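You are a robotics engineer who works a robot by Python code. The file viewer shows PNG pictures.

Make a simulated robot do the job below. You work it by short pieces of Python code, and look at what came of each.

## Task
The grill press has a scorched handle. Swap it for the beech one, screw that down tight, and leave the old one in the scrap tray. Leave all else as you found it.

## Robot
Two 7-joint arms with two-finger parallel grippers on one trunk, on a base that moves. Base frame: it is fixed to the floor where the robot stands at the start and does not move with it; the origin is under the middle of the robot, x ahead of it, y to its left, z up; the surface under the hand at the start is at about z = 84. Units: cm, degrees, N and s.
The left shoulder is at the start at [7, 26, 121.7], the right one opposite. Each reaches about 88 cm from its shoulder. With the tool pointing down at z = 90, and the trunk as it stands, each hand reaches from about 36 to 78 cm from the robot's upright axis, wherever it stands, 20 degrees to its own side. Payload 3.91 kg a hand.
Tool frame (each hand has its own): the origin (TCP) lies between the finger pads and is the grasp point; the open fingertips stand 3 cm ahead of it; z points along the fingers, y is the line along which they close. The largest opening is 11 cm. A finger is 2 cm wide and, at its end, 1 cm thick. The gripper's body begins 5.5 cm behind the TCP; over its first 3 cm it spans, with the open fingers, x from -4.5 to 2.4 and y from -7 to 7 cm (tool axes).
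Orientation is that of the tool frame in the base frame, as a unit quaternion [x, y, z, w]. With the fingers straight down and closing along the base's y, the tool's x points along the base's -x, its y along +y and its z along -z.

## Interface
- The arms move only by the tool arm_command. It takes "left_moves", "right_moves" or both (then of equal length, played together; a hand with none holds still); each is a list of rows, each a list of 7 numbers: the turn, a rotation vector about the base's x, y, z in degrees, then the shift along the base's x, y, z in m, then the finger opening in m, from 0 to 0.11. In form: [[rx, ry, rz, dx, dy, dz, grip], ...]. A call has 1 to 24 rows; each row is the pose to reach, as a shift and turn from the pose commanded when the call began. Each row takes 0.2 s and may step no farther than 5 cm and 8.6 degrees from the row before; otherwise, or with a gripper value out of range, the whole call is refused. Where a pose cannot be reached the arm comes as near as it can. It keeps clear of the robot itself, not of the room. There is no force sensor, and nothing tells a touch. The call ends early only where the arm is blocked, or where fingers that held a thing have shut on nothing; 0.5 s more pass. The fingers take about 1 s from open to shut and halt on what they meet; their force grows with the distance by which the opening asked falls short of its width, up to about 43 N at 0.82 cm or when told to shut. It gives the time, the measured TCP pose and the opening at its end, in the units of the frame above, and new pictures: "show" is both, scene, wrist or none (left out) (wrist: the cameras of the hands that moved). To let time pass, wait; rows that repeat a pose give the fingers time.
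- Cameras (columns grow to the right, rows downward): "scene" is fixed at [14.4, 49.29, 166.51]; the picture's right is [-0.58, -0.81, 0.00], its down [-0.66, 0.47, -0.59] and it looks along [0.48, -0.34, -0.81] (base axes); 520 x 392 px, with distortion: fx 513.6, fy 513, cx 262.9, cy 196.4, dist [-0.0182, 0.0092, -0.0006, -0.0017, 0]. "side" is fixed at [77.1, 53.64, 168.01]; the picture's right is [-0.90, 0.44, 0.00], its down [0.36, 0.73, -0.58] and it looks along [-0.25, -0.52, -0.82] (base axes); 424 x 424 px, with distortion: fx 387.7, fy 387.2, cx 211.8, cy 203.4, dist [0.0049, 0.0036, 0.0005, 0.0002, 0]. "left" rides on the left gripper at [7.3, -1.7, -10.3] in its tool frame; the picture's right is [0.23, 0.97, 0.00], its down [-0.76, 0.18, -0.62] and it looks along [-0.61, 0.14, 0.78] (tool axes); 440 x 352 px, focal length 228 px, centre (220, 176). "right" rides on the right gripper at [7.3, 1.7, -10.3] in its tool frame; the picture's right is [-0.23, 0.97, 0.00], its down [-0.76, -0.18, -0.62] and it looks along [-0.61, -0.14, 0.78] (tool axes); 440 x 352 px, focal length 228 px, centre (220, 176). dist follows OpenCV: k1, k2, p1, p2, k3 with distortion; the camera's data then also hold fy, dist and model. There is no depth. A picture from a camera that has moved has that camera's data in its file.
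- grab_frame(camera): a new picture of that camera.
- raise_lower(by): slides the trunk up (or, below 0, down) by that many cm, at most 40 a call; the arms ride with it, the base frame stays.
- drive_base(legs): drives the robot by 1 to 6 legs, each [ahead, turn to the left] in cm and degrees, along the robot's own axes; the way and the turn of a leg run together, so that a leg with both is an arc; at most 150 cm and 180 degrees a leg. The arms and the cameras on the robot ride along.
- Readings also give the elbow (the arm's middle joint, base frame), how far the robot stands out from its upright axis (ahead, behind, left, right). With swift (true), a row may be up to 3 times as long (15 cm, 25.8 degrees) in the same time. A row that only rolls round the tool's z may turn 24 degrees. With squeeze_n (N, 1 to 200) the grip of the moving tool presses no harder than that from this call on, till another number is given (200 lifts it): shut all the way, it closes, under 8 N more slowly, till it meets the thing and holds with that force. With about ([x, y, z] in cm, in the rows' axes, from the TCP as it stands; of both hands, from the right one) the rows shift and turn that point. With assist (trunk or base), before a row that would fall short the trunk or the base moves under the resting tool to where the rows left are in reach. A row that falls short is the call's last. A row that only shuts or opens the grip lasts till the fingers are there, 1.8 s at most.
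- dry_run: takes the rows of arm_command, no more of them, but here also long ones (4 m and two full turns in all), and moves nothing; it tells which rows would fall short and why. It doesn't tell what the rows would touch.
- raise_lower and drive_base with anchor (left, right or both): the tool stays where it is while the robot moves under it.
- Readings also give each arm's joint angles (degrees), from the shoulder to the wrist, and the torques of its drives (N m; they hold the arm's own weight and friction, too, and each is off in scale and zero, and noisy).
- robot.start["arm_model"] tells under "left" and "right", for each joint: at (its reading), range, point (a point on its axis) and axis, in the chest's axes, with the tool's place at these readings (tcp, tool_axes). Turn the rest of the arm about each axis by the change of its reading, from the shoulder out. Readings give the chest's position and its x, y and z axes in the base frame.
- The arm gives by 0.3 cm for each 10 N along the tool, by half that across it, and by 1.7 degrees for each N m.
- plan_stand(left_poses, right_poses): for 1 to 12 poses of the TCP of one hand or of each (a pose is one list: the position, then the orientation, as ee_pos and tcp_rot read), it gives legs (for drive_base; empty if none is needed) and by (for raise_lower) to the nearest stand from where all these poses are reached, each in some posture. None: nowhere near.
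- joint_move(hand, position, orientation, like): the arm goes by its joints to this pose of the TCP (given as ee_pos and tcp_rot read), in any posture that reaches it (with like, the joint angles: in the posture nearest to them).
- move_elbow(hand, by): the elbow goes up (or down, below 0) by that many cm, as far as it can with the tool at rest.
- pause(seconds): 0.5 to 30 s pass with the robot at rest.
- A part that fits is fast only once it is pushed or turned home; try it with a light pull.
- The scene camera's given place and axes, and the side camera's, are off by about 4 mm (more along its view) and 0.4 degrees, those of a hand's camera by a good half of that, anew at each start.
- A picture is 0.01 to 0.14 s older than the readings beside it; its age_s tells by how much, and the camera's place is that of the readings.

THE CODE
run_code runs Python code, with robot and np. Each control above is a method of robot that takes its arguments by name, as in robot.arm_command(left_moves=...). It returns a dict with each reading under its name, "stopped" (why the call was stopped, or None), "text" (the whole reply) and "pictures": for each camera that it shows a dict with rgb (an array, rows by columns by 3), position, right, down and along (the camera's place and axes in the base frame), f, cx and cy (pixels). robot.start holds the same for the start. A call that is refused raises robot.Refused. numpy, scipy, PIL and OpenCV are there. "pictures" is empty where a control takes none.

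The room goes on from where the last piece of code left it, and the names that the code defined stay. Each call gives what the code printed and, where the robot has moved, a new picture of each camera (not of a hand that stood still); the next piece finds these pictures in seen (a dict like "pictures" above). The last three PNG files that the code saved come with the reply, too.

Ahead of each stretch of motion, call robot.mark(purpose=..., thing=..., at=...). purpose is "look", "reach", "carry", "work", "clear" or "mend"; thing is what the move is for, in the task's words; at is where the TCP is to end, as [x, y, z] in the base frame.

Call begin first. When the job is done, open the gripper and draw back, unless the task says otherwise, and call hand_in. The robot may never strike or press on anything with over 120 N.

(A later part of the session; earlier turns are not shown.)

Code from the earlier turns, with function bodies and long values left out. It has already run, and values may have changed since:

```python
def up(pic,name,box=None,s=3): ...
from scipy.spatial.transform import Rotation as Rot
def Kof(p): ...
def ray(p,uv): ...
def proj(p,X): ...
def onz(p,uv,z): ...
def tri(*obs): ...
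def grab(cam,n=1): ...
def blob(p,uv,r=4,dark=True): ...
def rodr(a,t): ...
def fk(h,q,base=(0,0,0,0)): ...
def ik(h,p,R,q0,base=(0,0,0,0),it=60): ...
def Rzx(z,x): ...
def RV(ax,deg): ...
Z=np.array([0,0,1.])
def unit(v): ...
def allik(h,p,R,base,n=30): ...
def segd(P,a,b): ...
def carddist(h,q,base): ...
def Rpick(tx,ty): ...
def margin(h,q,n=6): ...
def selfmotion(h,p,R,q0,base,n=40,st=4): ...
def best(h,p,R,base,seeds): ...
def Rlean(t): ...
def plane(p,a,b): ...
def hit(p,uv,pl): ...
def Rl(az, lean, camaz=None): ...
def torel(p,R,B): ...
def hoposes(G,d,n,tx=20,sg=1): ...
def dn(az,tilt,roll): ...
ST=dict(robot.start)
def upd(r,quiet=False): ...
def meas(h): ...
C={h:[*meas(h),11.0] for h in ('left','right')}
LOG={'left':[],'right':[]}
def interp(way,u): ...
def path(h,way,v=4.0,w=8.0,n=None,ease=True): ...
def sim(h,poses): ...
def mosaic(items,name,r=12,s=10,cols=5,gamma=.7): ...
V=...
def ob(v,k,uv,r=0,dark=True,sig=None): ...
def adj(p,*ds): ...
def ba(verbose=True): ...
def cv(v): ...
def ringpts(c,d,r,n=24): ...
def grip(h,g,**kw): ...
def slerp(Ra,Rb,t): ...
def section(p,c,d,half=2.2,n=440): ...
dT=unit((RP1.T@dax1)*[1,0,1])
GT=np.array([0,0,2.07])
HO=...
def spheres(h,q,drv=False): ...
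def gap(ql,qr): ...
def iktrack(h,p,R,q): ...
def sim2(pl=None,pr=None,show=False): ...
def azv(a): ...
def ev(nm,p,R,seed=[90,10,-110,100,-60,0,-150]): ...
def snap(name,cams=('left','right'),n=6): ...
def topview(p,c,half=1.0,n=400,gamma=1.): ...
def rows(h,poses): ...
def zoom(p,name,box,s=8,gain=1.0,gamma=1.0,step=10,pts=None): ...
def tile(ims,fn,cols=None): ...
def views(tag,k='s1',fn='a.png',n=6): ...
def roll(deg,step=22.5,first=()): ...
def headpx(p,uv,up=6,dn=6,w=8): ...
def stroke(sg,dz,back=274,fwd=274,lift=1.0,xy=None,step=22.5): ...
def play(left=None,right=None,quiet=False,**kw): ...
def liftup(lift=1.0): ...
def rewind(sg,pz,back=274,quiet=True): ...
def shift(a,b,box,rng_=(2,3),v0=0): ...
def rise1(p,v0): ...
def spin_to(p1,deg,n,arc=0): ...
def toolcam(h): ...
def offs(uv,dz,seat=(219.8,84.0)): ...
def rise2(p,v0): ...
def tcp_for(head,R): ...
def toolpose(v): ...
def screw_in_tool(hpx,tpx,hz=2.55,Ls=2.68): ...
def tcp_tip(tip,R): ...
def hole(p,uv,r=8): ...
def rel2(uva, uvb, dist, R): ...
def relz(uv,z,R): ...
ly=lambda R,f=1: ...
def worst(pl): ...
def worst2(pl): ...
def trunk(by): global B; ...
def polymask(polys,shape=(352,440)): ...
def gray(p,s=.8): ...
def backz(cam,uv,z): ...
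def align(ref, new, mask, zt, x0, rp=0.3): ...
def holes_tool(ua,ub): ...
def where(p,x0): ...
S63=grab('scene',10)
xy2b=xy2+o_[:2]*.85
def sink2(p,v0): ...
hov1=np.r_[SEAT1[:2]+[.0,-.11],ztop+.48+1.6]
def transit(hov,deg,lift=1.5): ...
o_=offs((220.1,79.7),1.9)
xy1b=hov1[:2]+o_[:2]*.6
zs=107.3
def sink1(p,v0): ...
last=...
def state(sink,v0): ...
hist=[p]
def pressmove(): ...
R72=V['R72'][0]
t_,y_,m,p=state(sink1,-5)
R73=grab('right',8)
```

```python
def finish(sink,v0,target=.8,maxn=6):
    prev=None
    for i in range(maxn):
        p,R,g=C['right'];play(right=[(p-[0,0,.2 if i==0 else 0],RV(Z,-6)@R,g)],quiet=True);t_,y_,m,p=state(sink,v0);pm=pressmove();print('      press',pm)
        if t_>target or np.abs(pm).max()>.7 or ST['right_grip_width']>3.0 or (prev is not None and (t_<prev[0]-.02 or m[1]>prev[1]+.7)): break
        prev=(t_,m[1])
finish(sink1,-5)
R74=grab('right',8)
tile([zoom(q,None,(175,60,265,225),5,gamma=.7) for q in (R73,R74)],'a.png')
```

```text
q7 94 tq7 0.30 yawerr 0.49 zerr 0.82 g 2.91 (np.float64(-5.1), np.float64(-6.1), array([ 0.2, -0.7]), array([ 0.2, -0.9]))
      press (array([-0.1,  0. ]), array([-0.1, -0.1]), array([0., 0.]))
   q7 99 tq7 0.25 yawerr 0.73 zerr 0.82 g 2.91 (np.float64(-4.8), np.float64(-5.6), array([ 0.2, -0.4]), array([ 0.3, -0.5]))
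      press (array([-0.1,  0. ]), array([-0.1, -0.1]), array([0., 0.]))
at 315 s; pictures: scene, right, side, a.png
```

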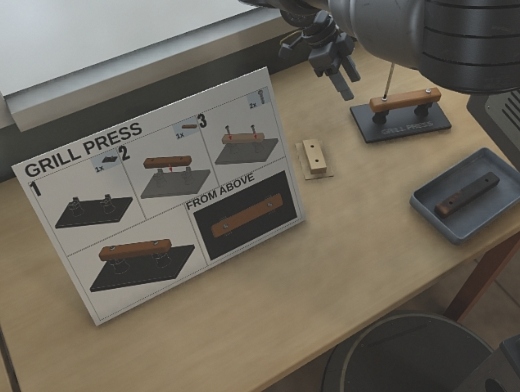

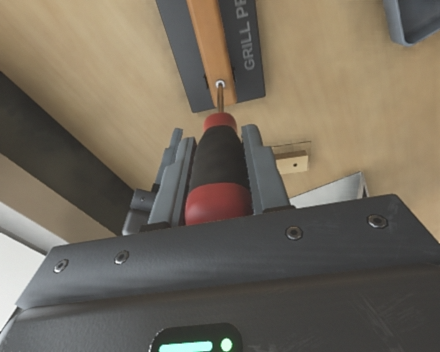

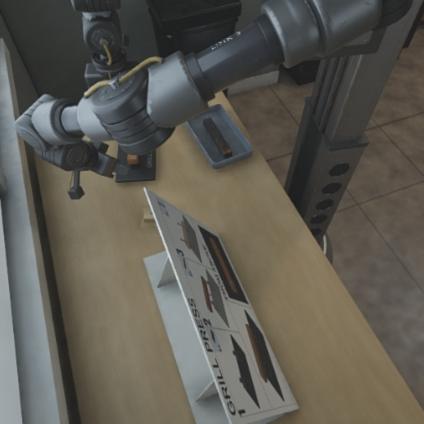

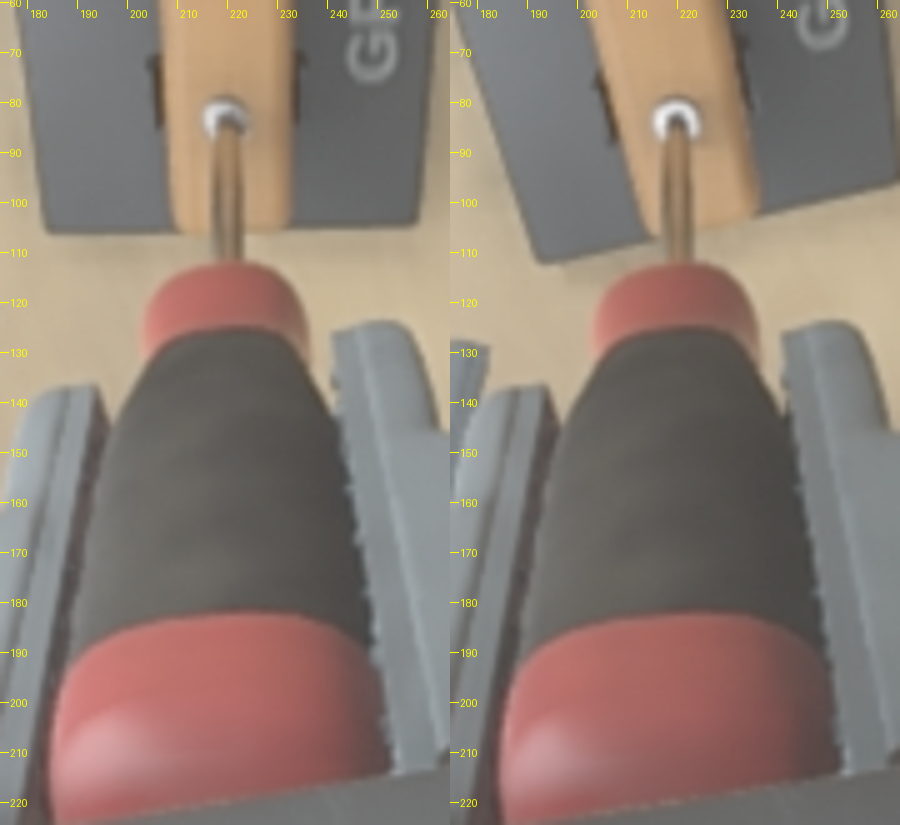

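```python
print(robot.grab_frame(camera='left')['text'])
La=grab('left',16)
play(right=roll(-8,8),quiet=True);t_,y_,m,p=state(sink1,-5);print(pressmove())
Lb=grab('left',16);R75=grab('right',8)
tile([zoom(q,None,(197,155,222,190),16,gamma=.8) for q in (V['L72'][0],La,Lb)]+[zoom(R75,None,(175,60,265,225),3.4,gamma=.7)],'a.png')
```

```text
taken
   q7 106 tq7 0.42 yawerr 0.90 zerr 0.86 g 2.91 (np.float64(-4.9), np.float64(-5.9), array([ 0.2, -0.4]), array([ 0.3, -0.5]))
(array([-0.1,  0. ]), array([-0.1, -0.1]), array([0., 0.]))
at 315 s; pictures: scene, right, side, a.png
```

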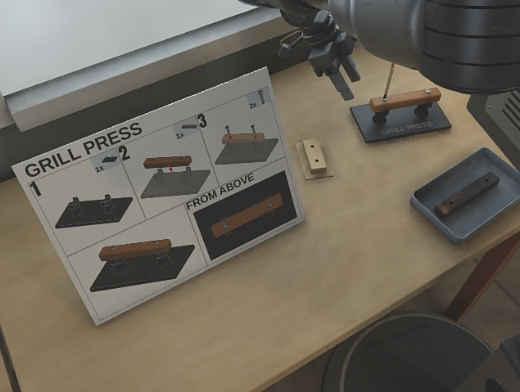

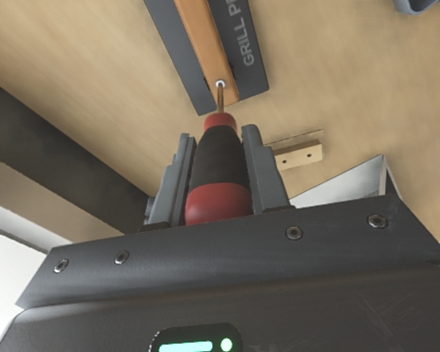

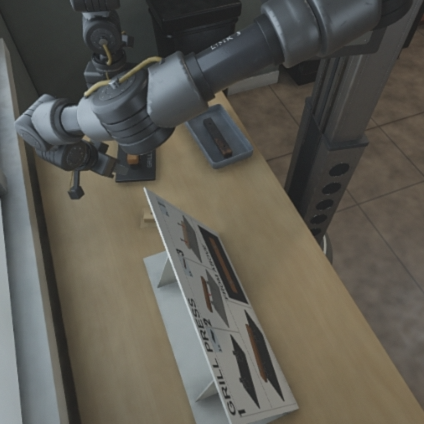

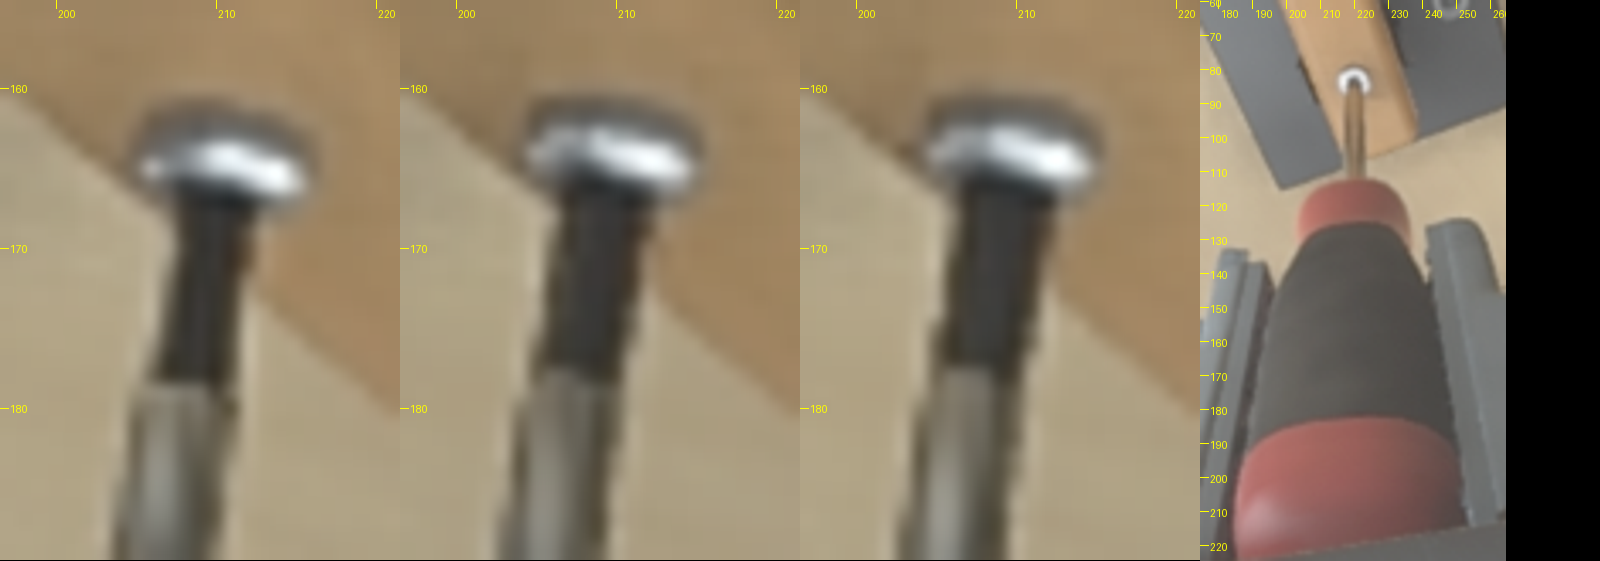

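```python
def finish(sink,v0,steps,target=1.1,dz=.15):
    best_=0;g0=ST['right_grip_width'];s0=None
    for i,a in enumerate(steps):
        p,R,g=C['right'];n=int(np.ceil(a/8));play(right=[(p-[0,0,dz if i==0 else 0],RV(Z,-a*(k+1)/n)@R,g) for k in range(n)],quiet=True);t_,y_,m,p=state(sink,v0);pm=pressmove();print('      press',pm)
        s0=m[1] if s0 is None else s0
        if t_>target or np.abs(pm).max()>.7 or ST['right_grip_width']>g0+.1 or t_<best_-.1 or m[1]>s0+.7: break
        best_=max(best_,t_)
finish(sink1,-5,[14,12,10,8])
R76=grab('right',8)
tile([zoom(q,None,(175,60,265,225),5,gamma=.7) for q in (R75,R76)],'a.png')
```

```text
q7 120 tq7 0.65 yawerr 1.41 zerr 1.04 g 2.91 (np.float64(-4.9), np.float64(-6.4), array([ 0.7, -0.3]), array([ 0.8, -0.5]))
      press (array([-0.1,  0. ]), array([-0.1, -0.1]), array([0., 0.]))
   q7 132 tq7 0.67 yawerr 1.19 zerr 0.87 g 2.94 (np.float64(-4.9), np.float64(-6.3), array([ 0.5, -0.3]), array([ 0.5, -0.4]))
      press (array([-0.1,  0. ]), array([-0.1, -0.1]), array([0., 0.]))
   q7 143 tq7 0.34 yawerr 0.54 zerr 0.84 g 2.87 (np.float64(-4.8), np.float64(-6.2), array([ 0.3, -0.3]), array([ 0.4, -0.5]))
      press (array([-0.1,  0. ]), array([-0.1, -0.1]), array([0., 0.]))
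at 318 s; pictures: scene, right, side, a.png
```

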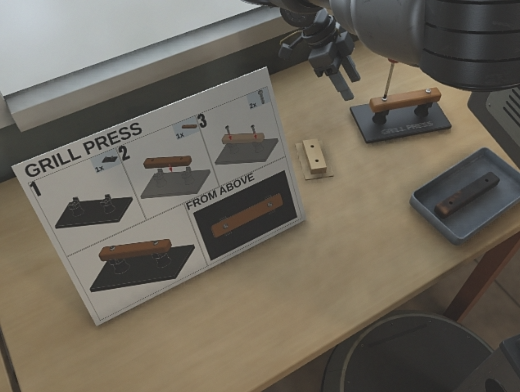

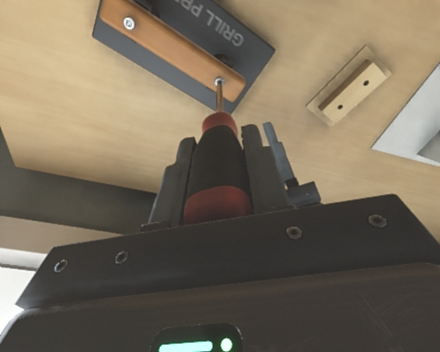

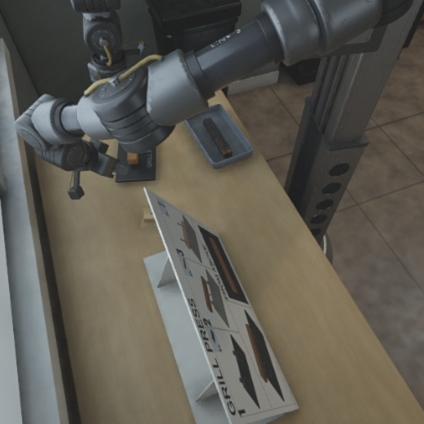

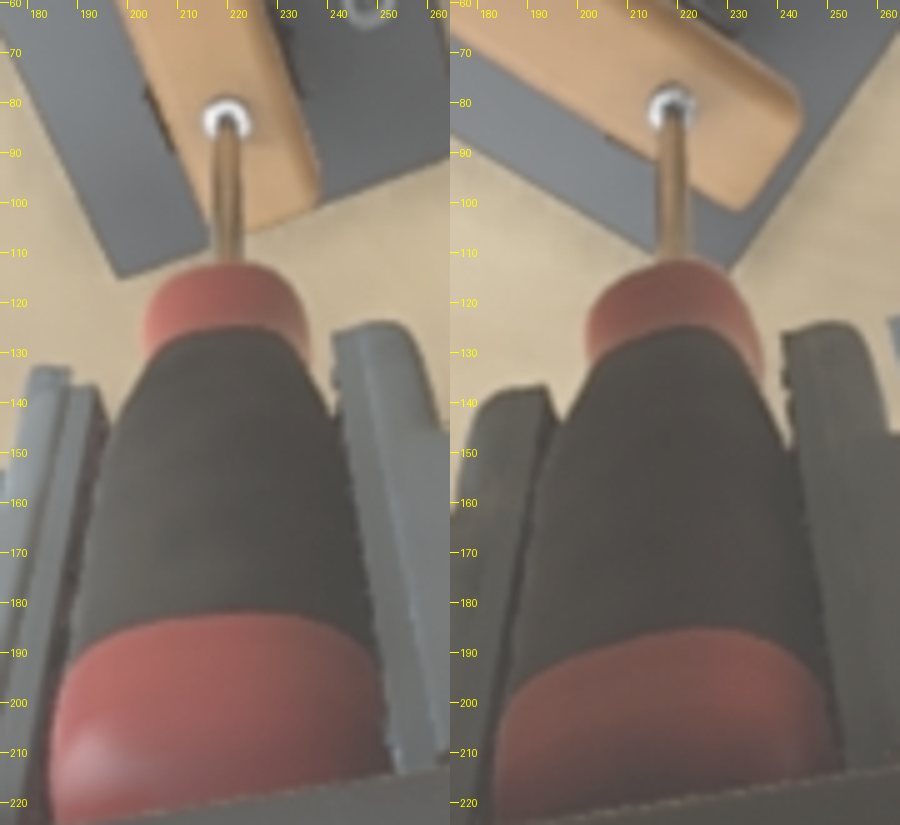

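```python
curaz=np.degrees(np.arctan2(C['right'][1][1,0],C['right'][1][0,0]));print(curaz,ST['right_joint angles'][6])
hov2=np.r_[xy2b,109.2]-azv(curaz+290)*.2
robot.mark(purpose='carry',thing='screwdriver',at=hov2.tolist())
transit(hov2,290,2.3)
views('77','s2',n=12);S77=grab('scene',10)
tile([zoom(V['R67'][0],None,(190,60,250,140),9,gamma=.9),zoom(V['R77'][0],None,(190,60,250,140),9,gamma=.9),zoom(S77,None,(410,60,450,110),14,gamma=.8)],'b.png')
```

```text
-157.00000000000009 142.7
every row is in reach
t 322.0 right cmd [ 61.4  -28.68 109.2 ] err [ 0.05  0.15 -0.08] [-0.11  0.05 -0.29] g 2.86 q [105.1, 2.4, -127.4, 105.7, -51.1, 5.4, -139.0] tq [22.07, 1.76, 6.6, -1.8, -0.19, -0.12, -0.15]
at 322 s; pictures: scene, right, side, a.png, b.png
```

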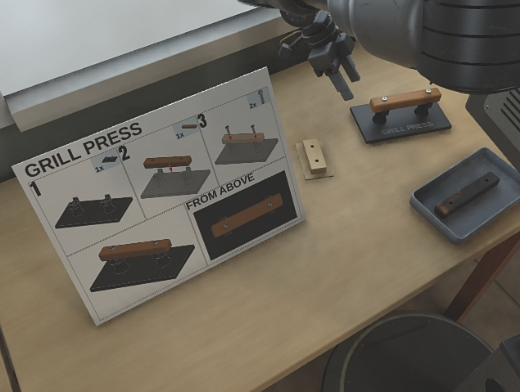

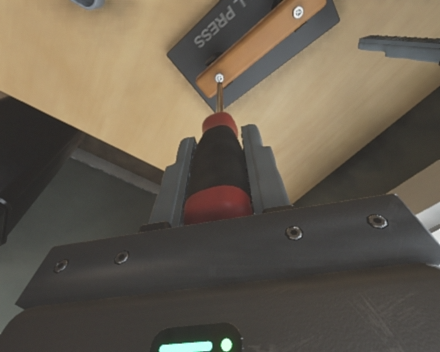

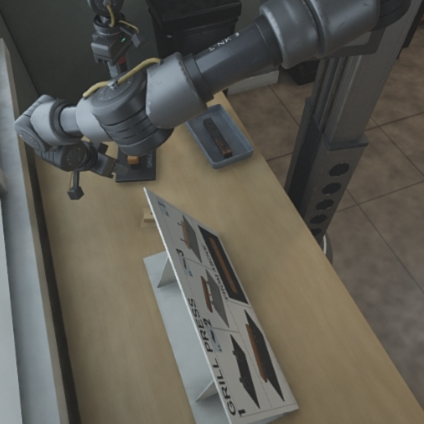

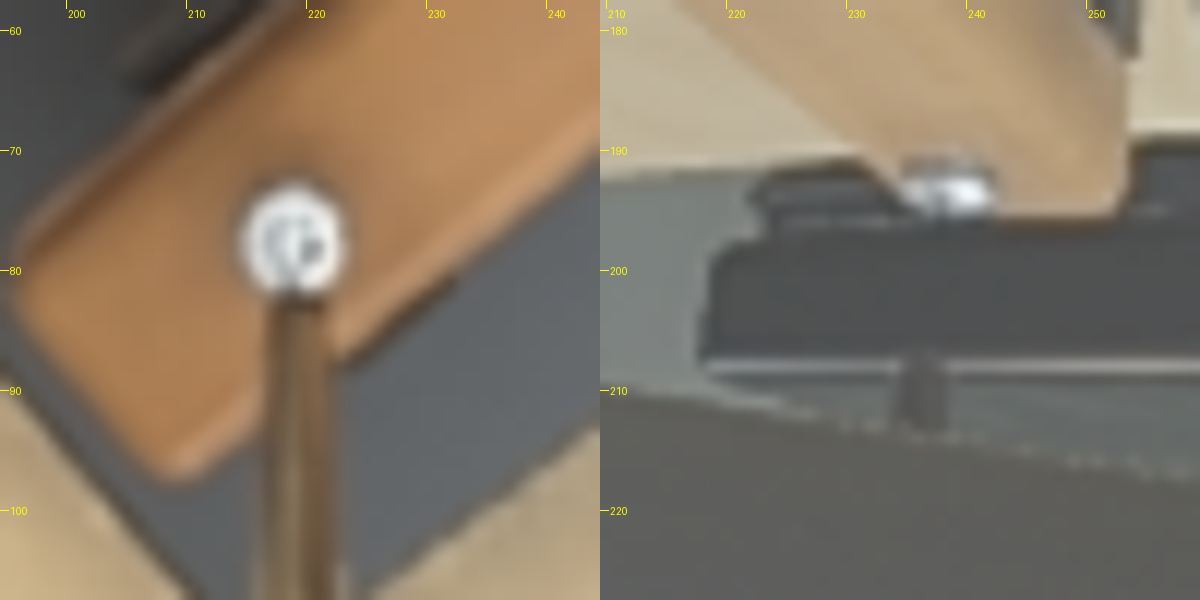

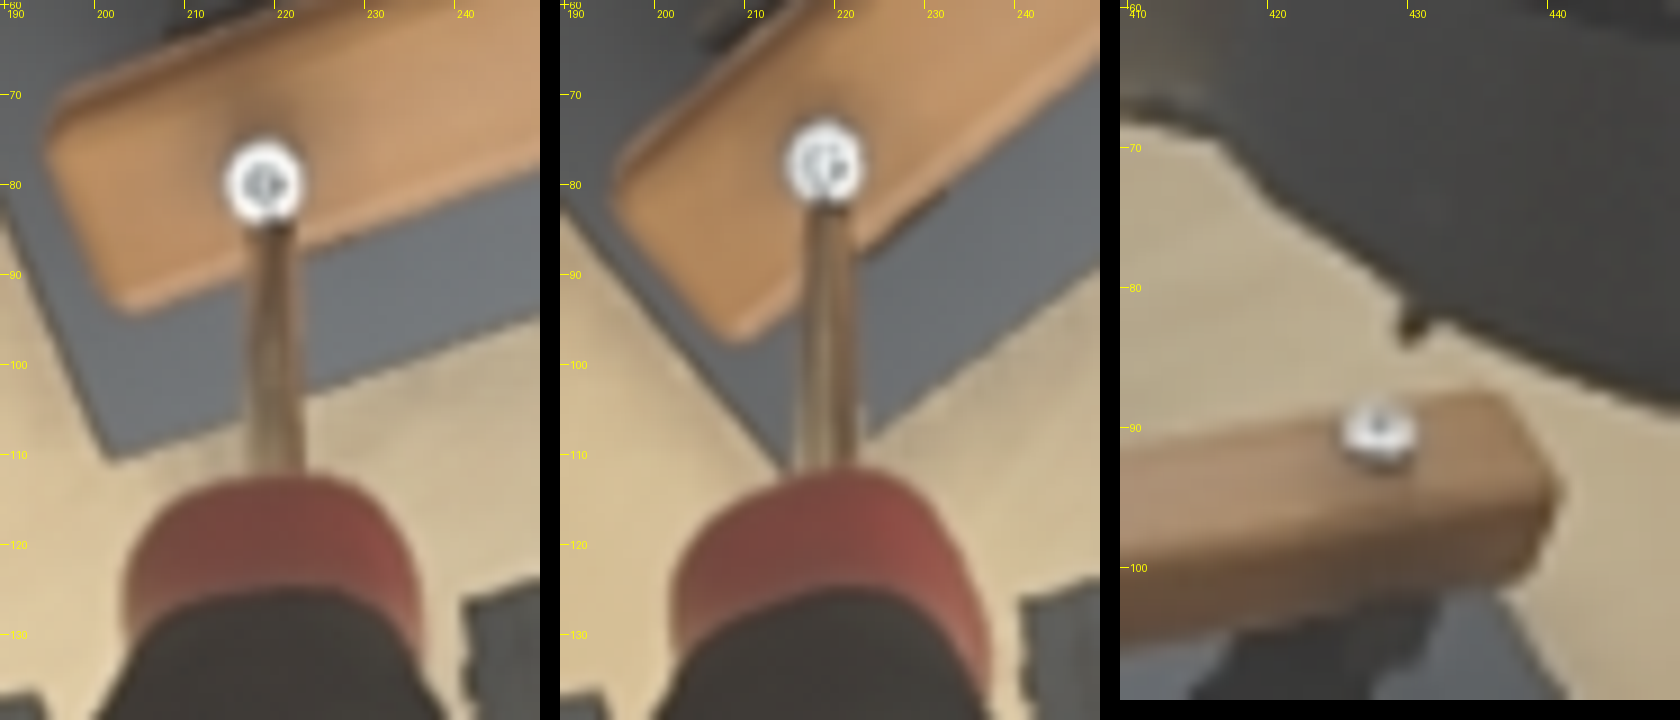

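```python
import inspect
ECC=np.array([0.22,-0.04,0])
def pe(R,z): return np.r_[np.array(xy2b)-(R@ECC)[:2],z]
def eroll(deg,z0,z1=None,step=22.5,first=()):
    p,R,g=C['right'];z1=z0 if z1 is None else z1
    a=list(first);a0=a[-1] if a else 0;n=int(np.ceil((abs(deg)-a0)/step-1e-9));a+=list(np.linspace(a0,abs(deg),n+1)[1:])
    out=[]
    for x in a:
        R2=RV(Z,np.sign(deg)*x)@R;out.append((pe(R2,z0+(z1-z0)*x/abs(deg)),R2,g))
    return out
p,R,g=C['right'];print(pe(R,107),p)
robot.mark(purpose='work',thing='screw of the beech handle',at=list(pe(R,106.95)))
play(right=[(pe(R,108.3),R,g),(pe(R,107.6),R,g),(pe(R,107.2),R,g),(pe(R,106.95),R,g)])
views('78','s2')
state(sink2,-2);
```

```text
[ 61.442 -28.663 107.   ] [ 61.399 -28.676 109.2  ]
t 323.1 right cmd [ 61.44 -28.66 106.95] err [0.07 0.14 0.28] [-0.53  0.23 -0.39] g 2.86 q [102.7, 1.7, -128.6, 103.6, -50.7, 4.3, -139.8] tq [18.86, 0.55, 5.69, -1.2, 0.4, -0.07, -0.27]
   q7 -140 tq7 -0.27 yawerr -0.39 zerr 0.28 g 2.86 (np.float64(-2.1), np.float64(-1.7), array([0., 0.]), array([0.1, 0.1]), array([0.1, 0.2]))
at 323 s; pictures: scene, right, side, a.png
```

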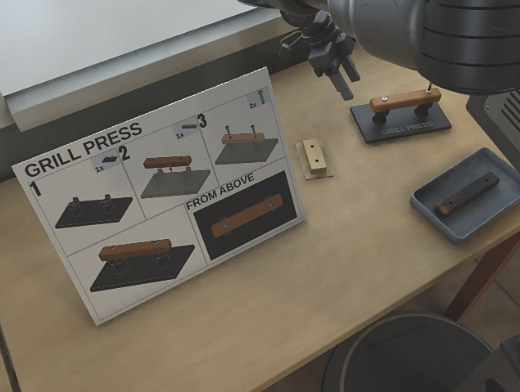

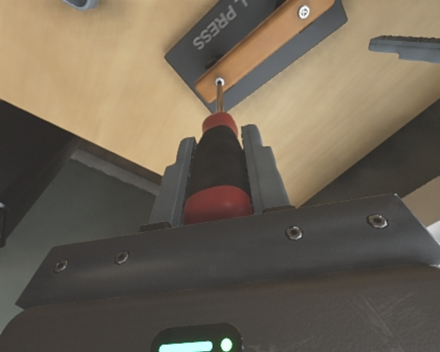

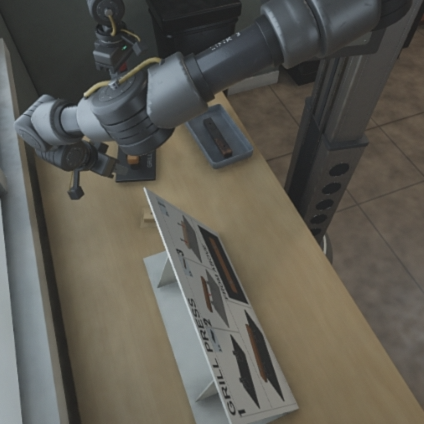

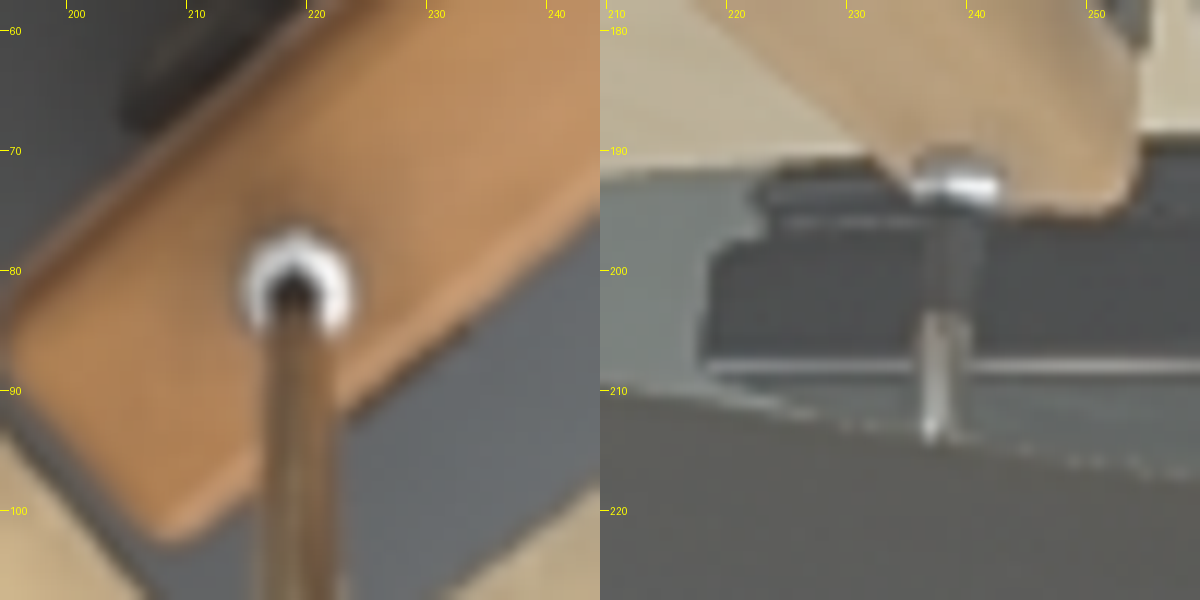

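```python
play(right=eroll(-274,106.95,106.88,first=(10,)),swift=True)
state(sink2,-2.5);print(pressmove());views('79','s2')
```

```text
t 326.2 right cmd [ 61.41 -28.36 106.88] err [0.08 0.18 0.2 ] [-0.07 -0.15 -0.36] g 2.86 q [89.9, 8.0, -108.8, 101.2, -71.6, -3.7, 127.9] tq [20.25, -0.05, 7.21, -0.74, 0.35, -0.57, -0.17]
   q7 128 tq7 -0.17 yawerr -0.36 zerr 0.20 g 2.86 (np.float64(-2.4), np.float64(-3.0), array([-0.2,  0.2]), array([0. , 0.6]), array([0. , 0.9]))
(array([0. , 0.1]), array([0.1, 0.2]), array([0. , 0.1]))
at 326 s; pictures: scene, right, side, a.png
```

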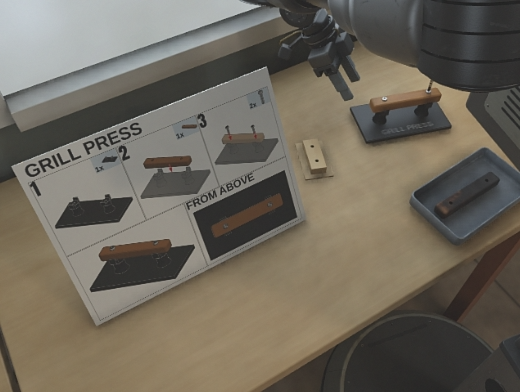

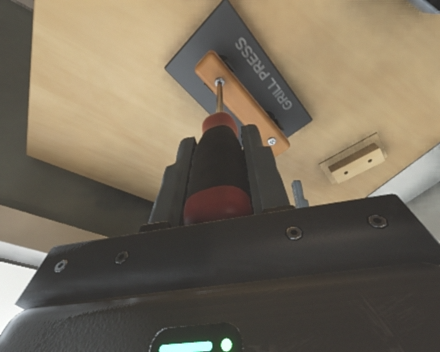

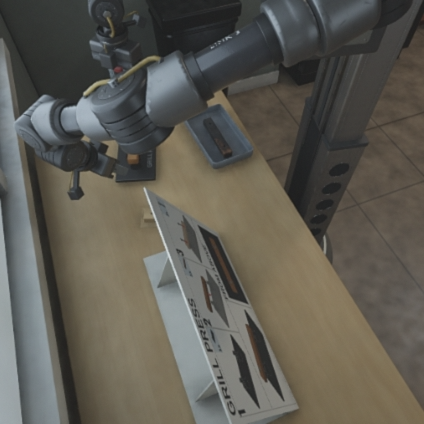

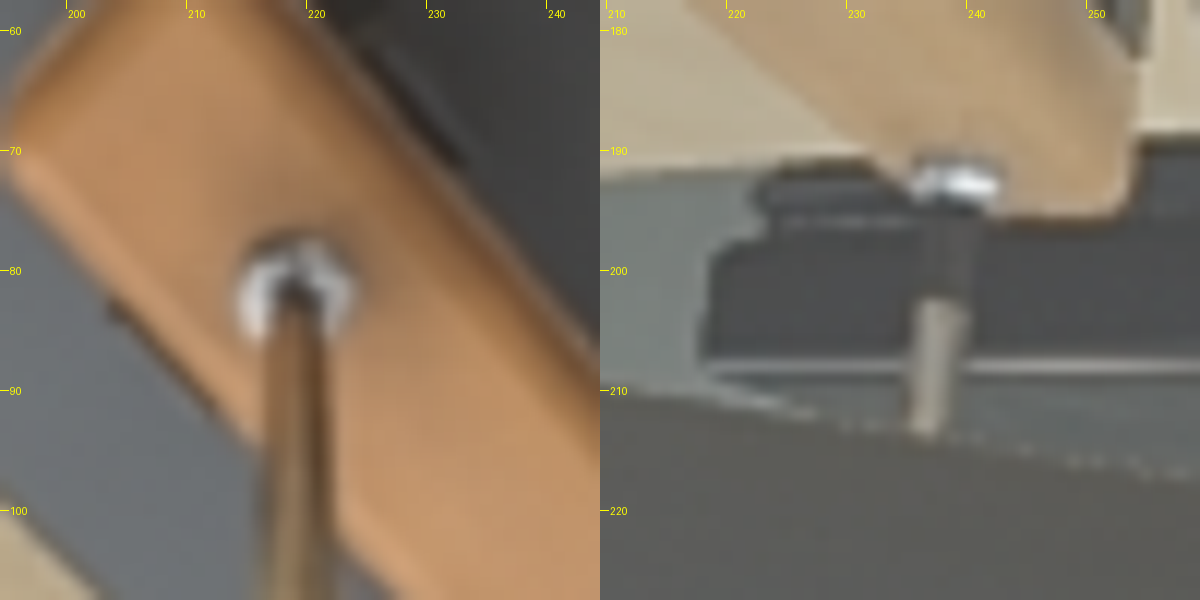

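```python
def restroke(back,z1,lift=1.0):
    p,R,g=C['right'];z0=p[2];n=int(np.ceil(back/23))
    ps=[(pe(R,z0+lift*.7),R,g),(pe(R,z0+lift),R,g)]
    for i in range(n):
        R2=RV(Z,back*(i+1)/n)@R;ps.append((pe(R2,z0+lift),R2,g))
    ps+=[(pe(R2,z1+lift*.8),R2,g),(pe(R2,z1+lift*.5),R2,g),(pe(R2,z1+lift*.2),R2,g),(pe(R2,z1),R2,g)]
    play(right=ps,swift=True)
robot.mark(purpose='work',thing='screw of the beech handle',at=[61.3,-28.5,106.6])
restroke(274,106.8,1.1)
state(sink2,-2.5)
play(right=eroll(-150,106.8,106.65,first=(10,)),swift=True)
state(sink2,-3);print(pressmove());views('80','s2')
```

```text
t 330.0 right cmd [ 61.44 -28.66 106.8 ] err [0.02 0.2  0.31] [-0.42  0.18 -0.29] g 2.86 q [103.6, 0.7, -130.6, 103.9, -48.4, 4.4, -139.1] tq [20.12, 1.15, 6.13, -1.84, 0.2, -0.44, -0.18]
   q7 -139 tq7 -0.18 yawerr -0.29 zerr 0.31 g 2.86 (np.float64(-2.6), np.float64(-3.1), array([-0.3,  0.2]), array([-0.2,  0.3]), array([-0.3,  0.6]))
t 332.1 right cmd [ 61.04 -28.5  106.65] err [-0.05  0.15  0.4 ] [-0.08  0.24 -0.36] g 2.86 q [92.5, 7.4, -112.7, 102.4, -67.7, -1.9, 5.3] tq [17.96, 0.06, 6.35, -0.41, 0.48, -0.71, -0.16]
   q7 5 tq7 -0.16 yawerr -0.36 zerr 0.40 g 2.86 (np.float64(-2.9), np.float64(-3.0), array([0., 0.]), array([0.1, 0.1]), array([0.1, 0.2]))
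(array([0. , 0.1]), array([0.1, 0.2]), array([0.1, 0.1]))
at 332 s; pictures: scene, right, side, a.png
```

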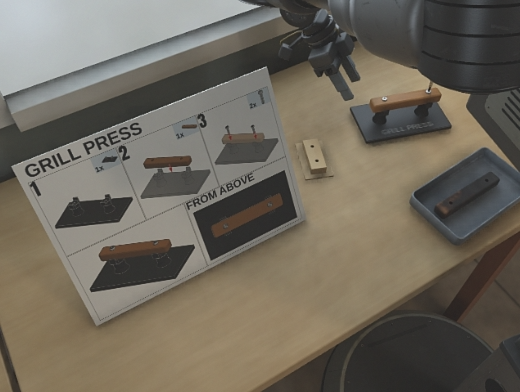

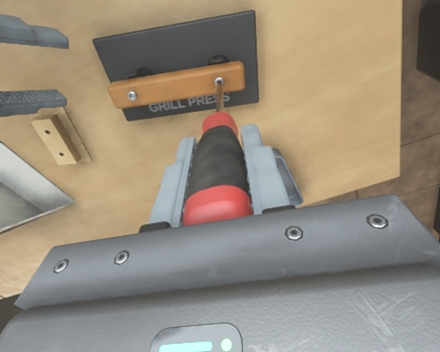

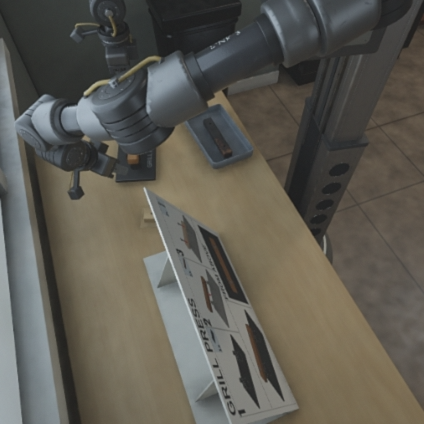

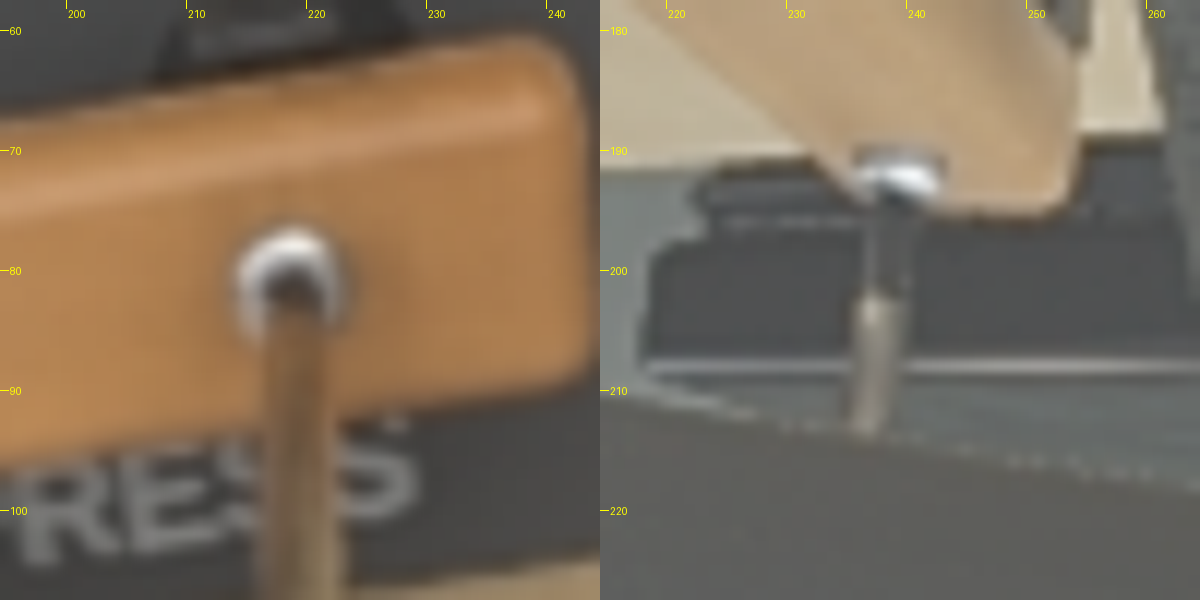

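```python
def tstep(a,z1):
    play(right=eroll(-a,C['right'][0][2],z1,step=8.3),quiet=True)
    t_,y_,m,p=state(sink2,-3);pm=pressmove();print('      press',pm);return t_,pm
for a,z in [(45,106.4),(40,106.35),(40,106.35)]:
    t_,pm=tstep(a,z)
    if t_>.15 or np.abs(pm).max()>.7: break
views('81','s2')
```

```text
q7 49 tq7 0.07 yawerr -0.01 zerr 0.53 g 2.86 (np.float64(-2.8), np.float64(-3.1), array([0.2, 0. ]), array([0.4, 0.2]), array([0.5, 0.2]))
      press (array([0. , 0.1]), array([0.1, 0.2]), array([0. , 0.1]))
at 334 s; pictures: scene, right, side, a.png
```

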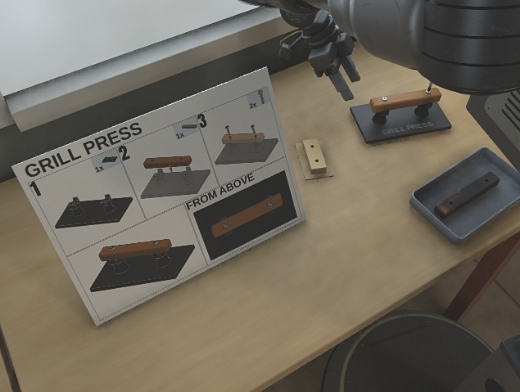

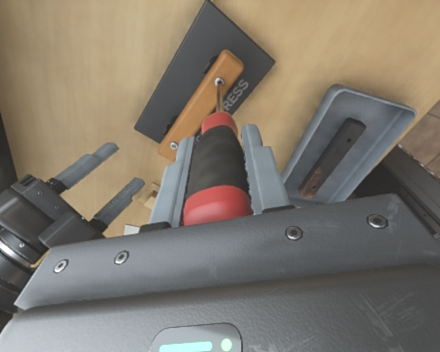

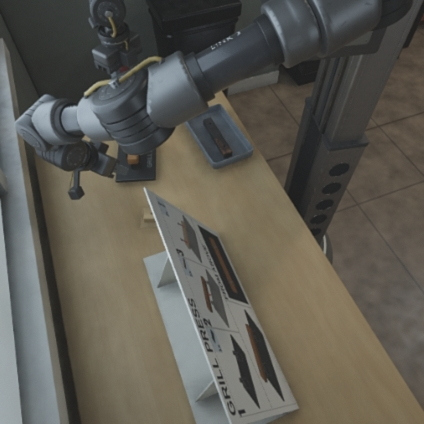

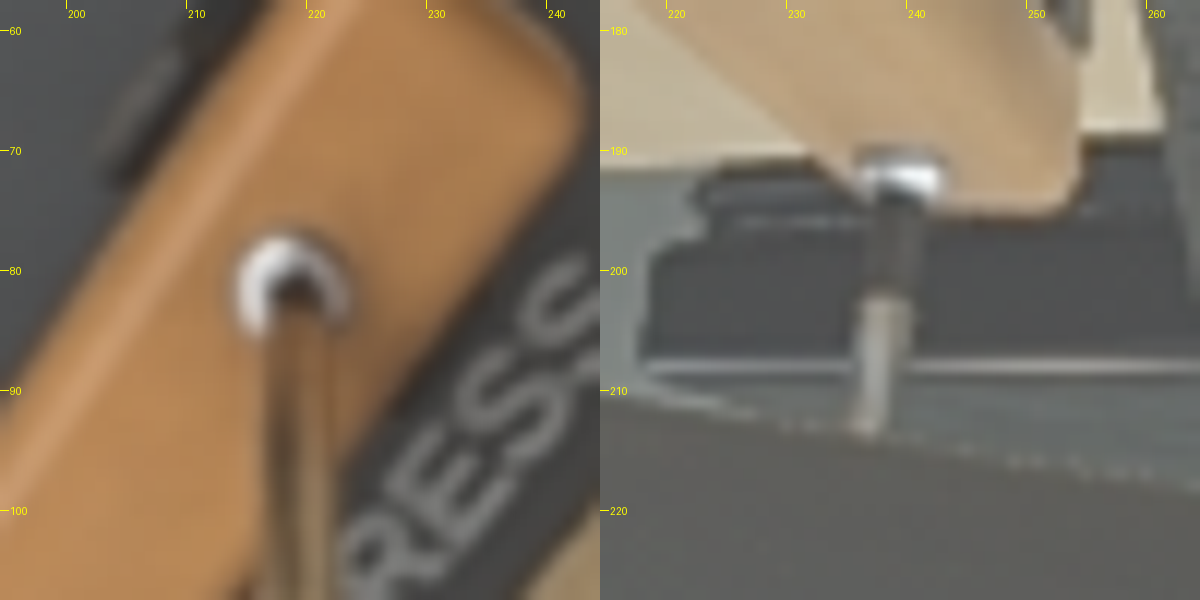

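```python
t_,pm=tstep(25,106.15)
if t_>.4 and t_<.72 and np.abs(pm).max()<.7 and ST['right_grip_width']<2.96:
    t_,pm=tstep(min(18,max(6,(.77-t_)/.012)),106.12)
views('82','s2')
```

```text
q7 74 tq7 0.33 yawerr 0.65 zerr 0.86 g 2.86 (np.float64(-3.0), np.float64(-3.1), array([0.3, 0. ]), array([0.7, 0.2]), array([0.8, 0.2]))
      press (array([0. , 0.1]), array([0.1, 0.2]), array([0.1, 0.1]))
   q7 90 tq7 0.59 yawerr 1.19 zerr 0.86 g 2.86 (np.float64(-3.0), np.float64(-2.9), array([ 0.3, -0.1]), array([0.8, 0. ]), array([0.8, 0. ]))
      press (array([0. , 0.1]), array([0. , 0.2]), array([0.1, 0.1]))
at 336 s; pictures: scene, right, side, a.png
```

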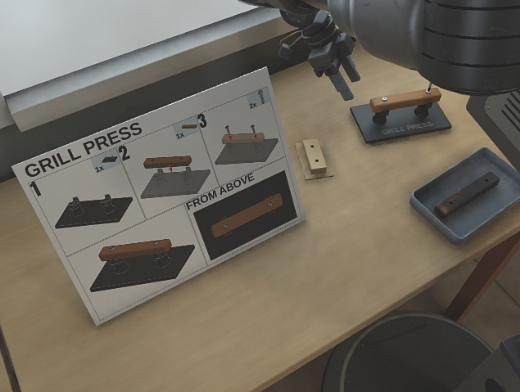

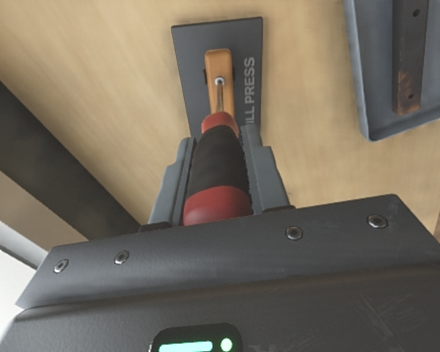

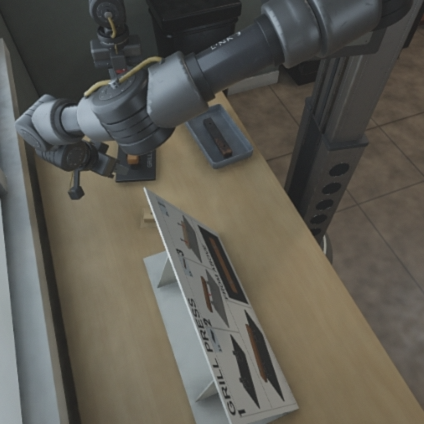

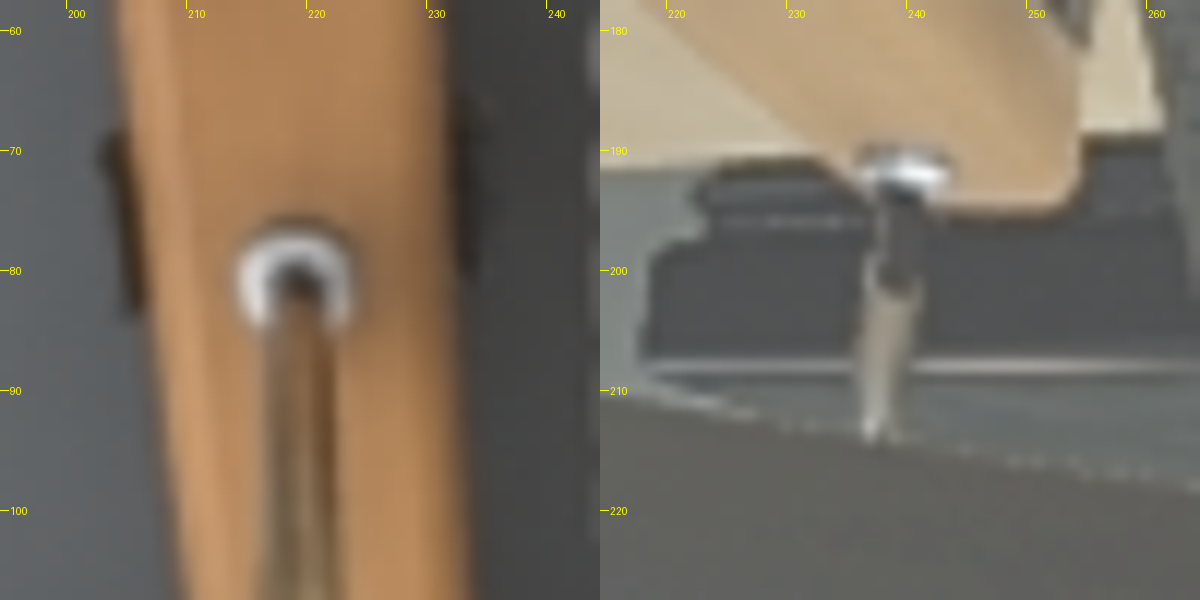

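```python
for L in LOG['right']:
    t,pc,Rc,pm,Rm,q,tq,ch=L
    if abs(tq[6]+.2)>.15:
        e=np.degrees(Rot.from_matrix(Rm@Rc.T).as_rotvec());print('%.1f'%t,pc.round(2),'q7',q[6],'tq',round(tq[6]+.2,2),'yaw',e[2].round(2),'zerr',(pm-pc)[2].round(2))
print(HO);print(GT,dT)
```

```text
313.2 [ 65.05 -19.21 106.5 ] q7 80.1 tq 0.28 yaw 0.27 zerr 0.62
313.7 [ 65.05 -19.21 106.5 ] q7 86.0 tq 0.41 yaw 0.7 zerr 0.62
314.3 [ 65.05 -19.21 106.3 ] q7 93.7 tq 0.5 yaw 0.49 zerr 0.82
314.8 [ 65.05 -19.21 106.3 ] q7 98.9 tq 0.45 yaw 0.73 zerr 0.82
315.3 [ 65.05 -19.21 106.3 ] q7 106.0 tq 0.62 yaw 0.9 zerr 0.86
316.1 [ 65.05 -19.21 106.15] q7 120.5 tq 0.85 yaw 1.41 zerr 1.04
316.9 [ 65.05 -19.21 106.15] q7 131.7 tq 0.87 yaw 1.19 zerr 0.87
317.8 [ 65.05 -19.21 106.15] q7 142.7 tq 0.54 yaw 0.54 zerr 0.84
333.7 [ 61.12 -28.35 106.4 ] q7 49.1 tq 0.27 yaw -0.01 zerr 0.53
334.9 [ 61.21 -28.31 106.15] q7 73.6 tq 0.53 yaw 0.65 zerr 0.86
336.0 [ 61.28 -28.31 106.12] q7 90.5 tq 0.79 yaw 1.19 zerr 0.86
{'L': [array([ 61.66 , -26.703, 117.472]), array([[ 0.227,  0.92 , -0.319],
       [ 0.678, -0.384, -0.627],
       [-0.699, -0.074, -0.711]])], 'R': [array([ 61.397, -27.361, 115.699]), array([[ 0.92 , -0.262,  0.29 ],
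       [-0.384, -0.466,  0.797],
       [-0.074, -0.845, -0.53 ]])], 'Lm': (array([ 61.79, -26.73, 117.51]), array([[ 0.228,  0.922, -0.314],
       [ 0.679, -0.382, -0.628],
       [-0.698, -0.07 , -0.713]])), 'Rm': (array([ 61.34, -27.39, 115.56]), array([[ 0.922, -0.257,  0.291],
       [-0.382, -0.467,  0.797],
       [-0.069, -0.846, -0.529]]))}
[0.   0.   2.07] [ 0.977 -0.    -0.215]
at 336 s; pictures: none, as the robot has not moved
```

```python
t_,pm=tstep(6,106.12);views('83','s2')
```

```text
q7 97 tq7 0.66 yawerr 1.53 zerr 0.85 g 2.86 (np.float64(-2.9), np.float64(-3.2), array([ 0.2, -0.2]), array([0.6, 0. ]), array([0.6, 0.1]))
      press (array([0. , 0.1]), array([0. , 0.2]), array([0.1, 0.1]))
at 337 s; pictures: scene, right, side, a.png
```

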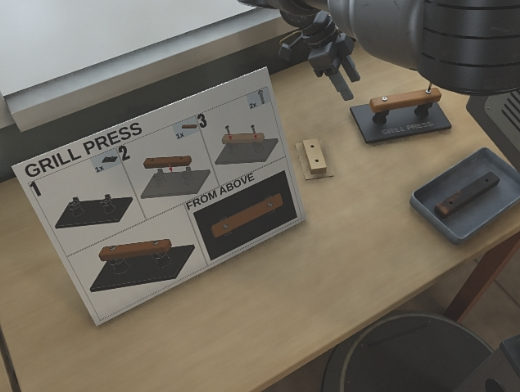

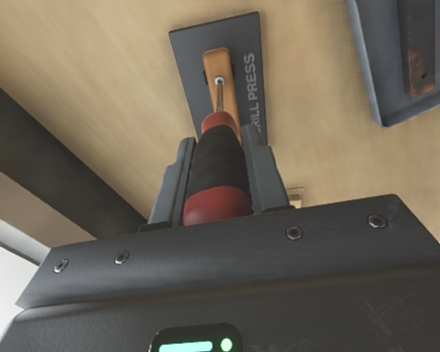

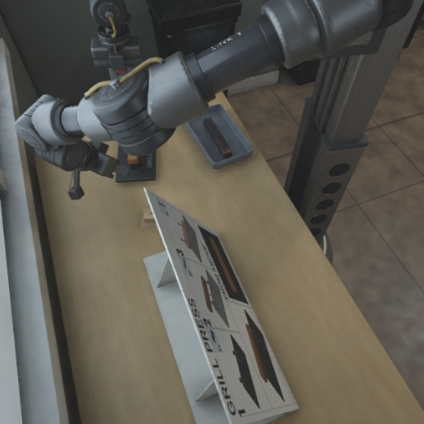

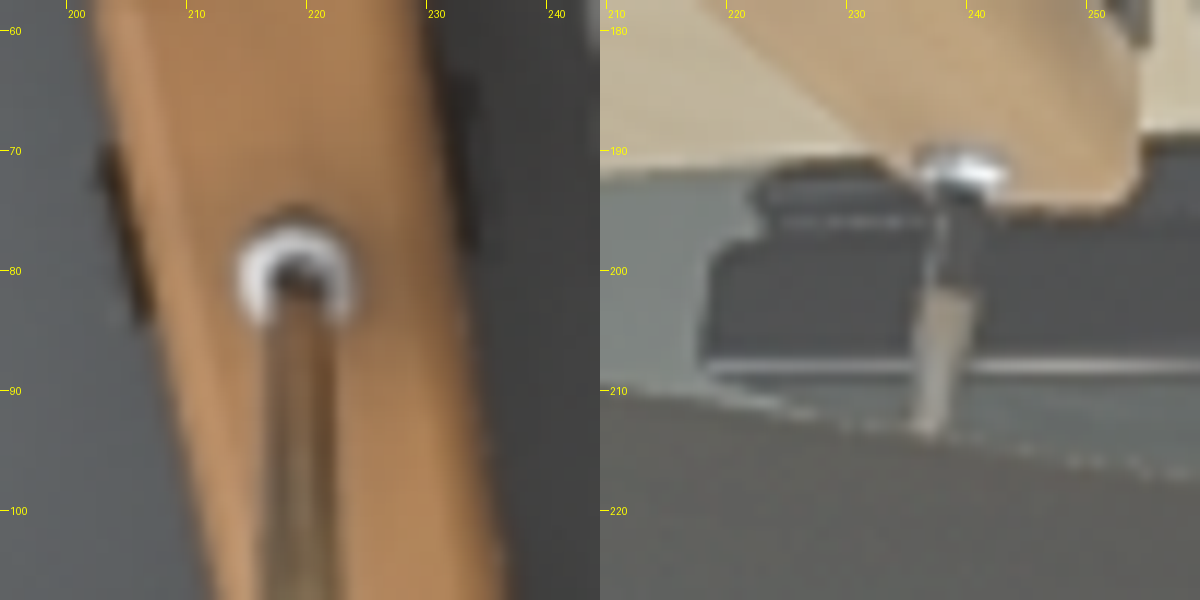

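```python
print([k for k in V if k[1:] in ('11','12','13','14','15','16','17')])
from PIL import Image
def up(p,s=1.5): 
    im=Image.fromarray(np.clip(p['rgb'],0,255).astype(np.uint8));return im.resize((int(im.width*s),int(im.height*s)),Image.LANCZOS)
def sheet(keys,fn,cols=3,s=1.4):
    ims=[up(V[k][0],s) for k in keys];w,h=ims[0].size;o=Image.new('RGB',(w*cols,h*(-(-len(ims)//cols))))
    for i,im in enumerate(ims): o.paste(im,(w*(i%cols),h*(i//cols)))
    o.save(fn)
sheet(['L13','L14','L15','R13','R14','R15'],'a.png')
for h in ('left','right'):
    print(h)
    for L in LOG[h][:45]:
        print('%.1f'%L[0],L[1].round(2),L[2][:,2].round(2),np.round(L[5]))
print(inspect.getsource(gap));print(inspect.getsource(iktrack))
```

```text
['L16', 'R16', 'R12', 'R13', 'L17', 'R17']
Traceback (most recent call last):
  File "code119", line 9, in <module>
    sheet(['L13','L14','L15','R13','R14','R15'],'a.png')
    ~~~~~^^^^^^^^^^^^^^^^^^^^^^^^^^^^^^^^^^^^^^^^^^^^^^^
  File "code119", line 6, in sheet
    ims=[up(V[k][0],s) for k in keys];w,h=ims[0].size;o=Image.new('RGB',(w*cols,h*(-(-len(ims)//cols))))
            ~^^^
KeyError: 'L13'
at 337 s; pictures: none, as the robot has not moved
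```

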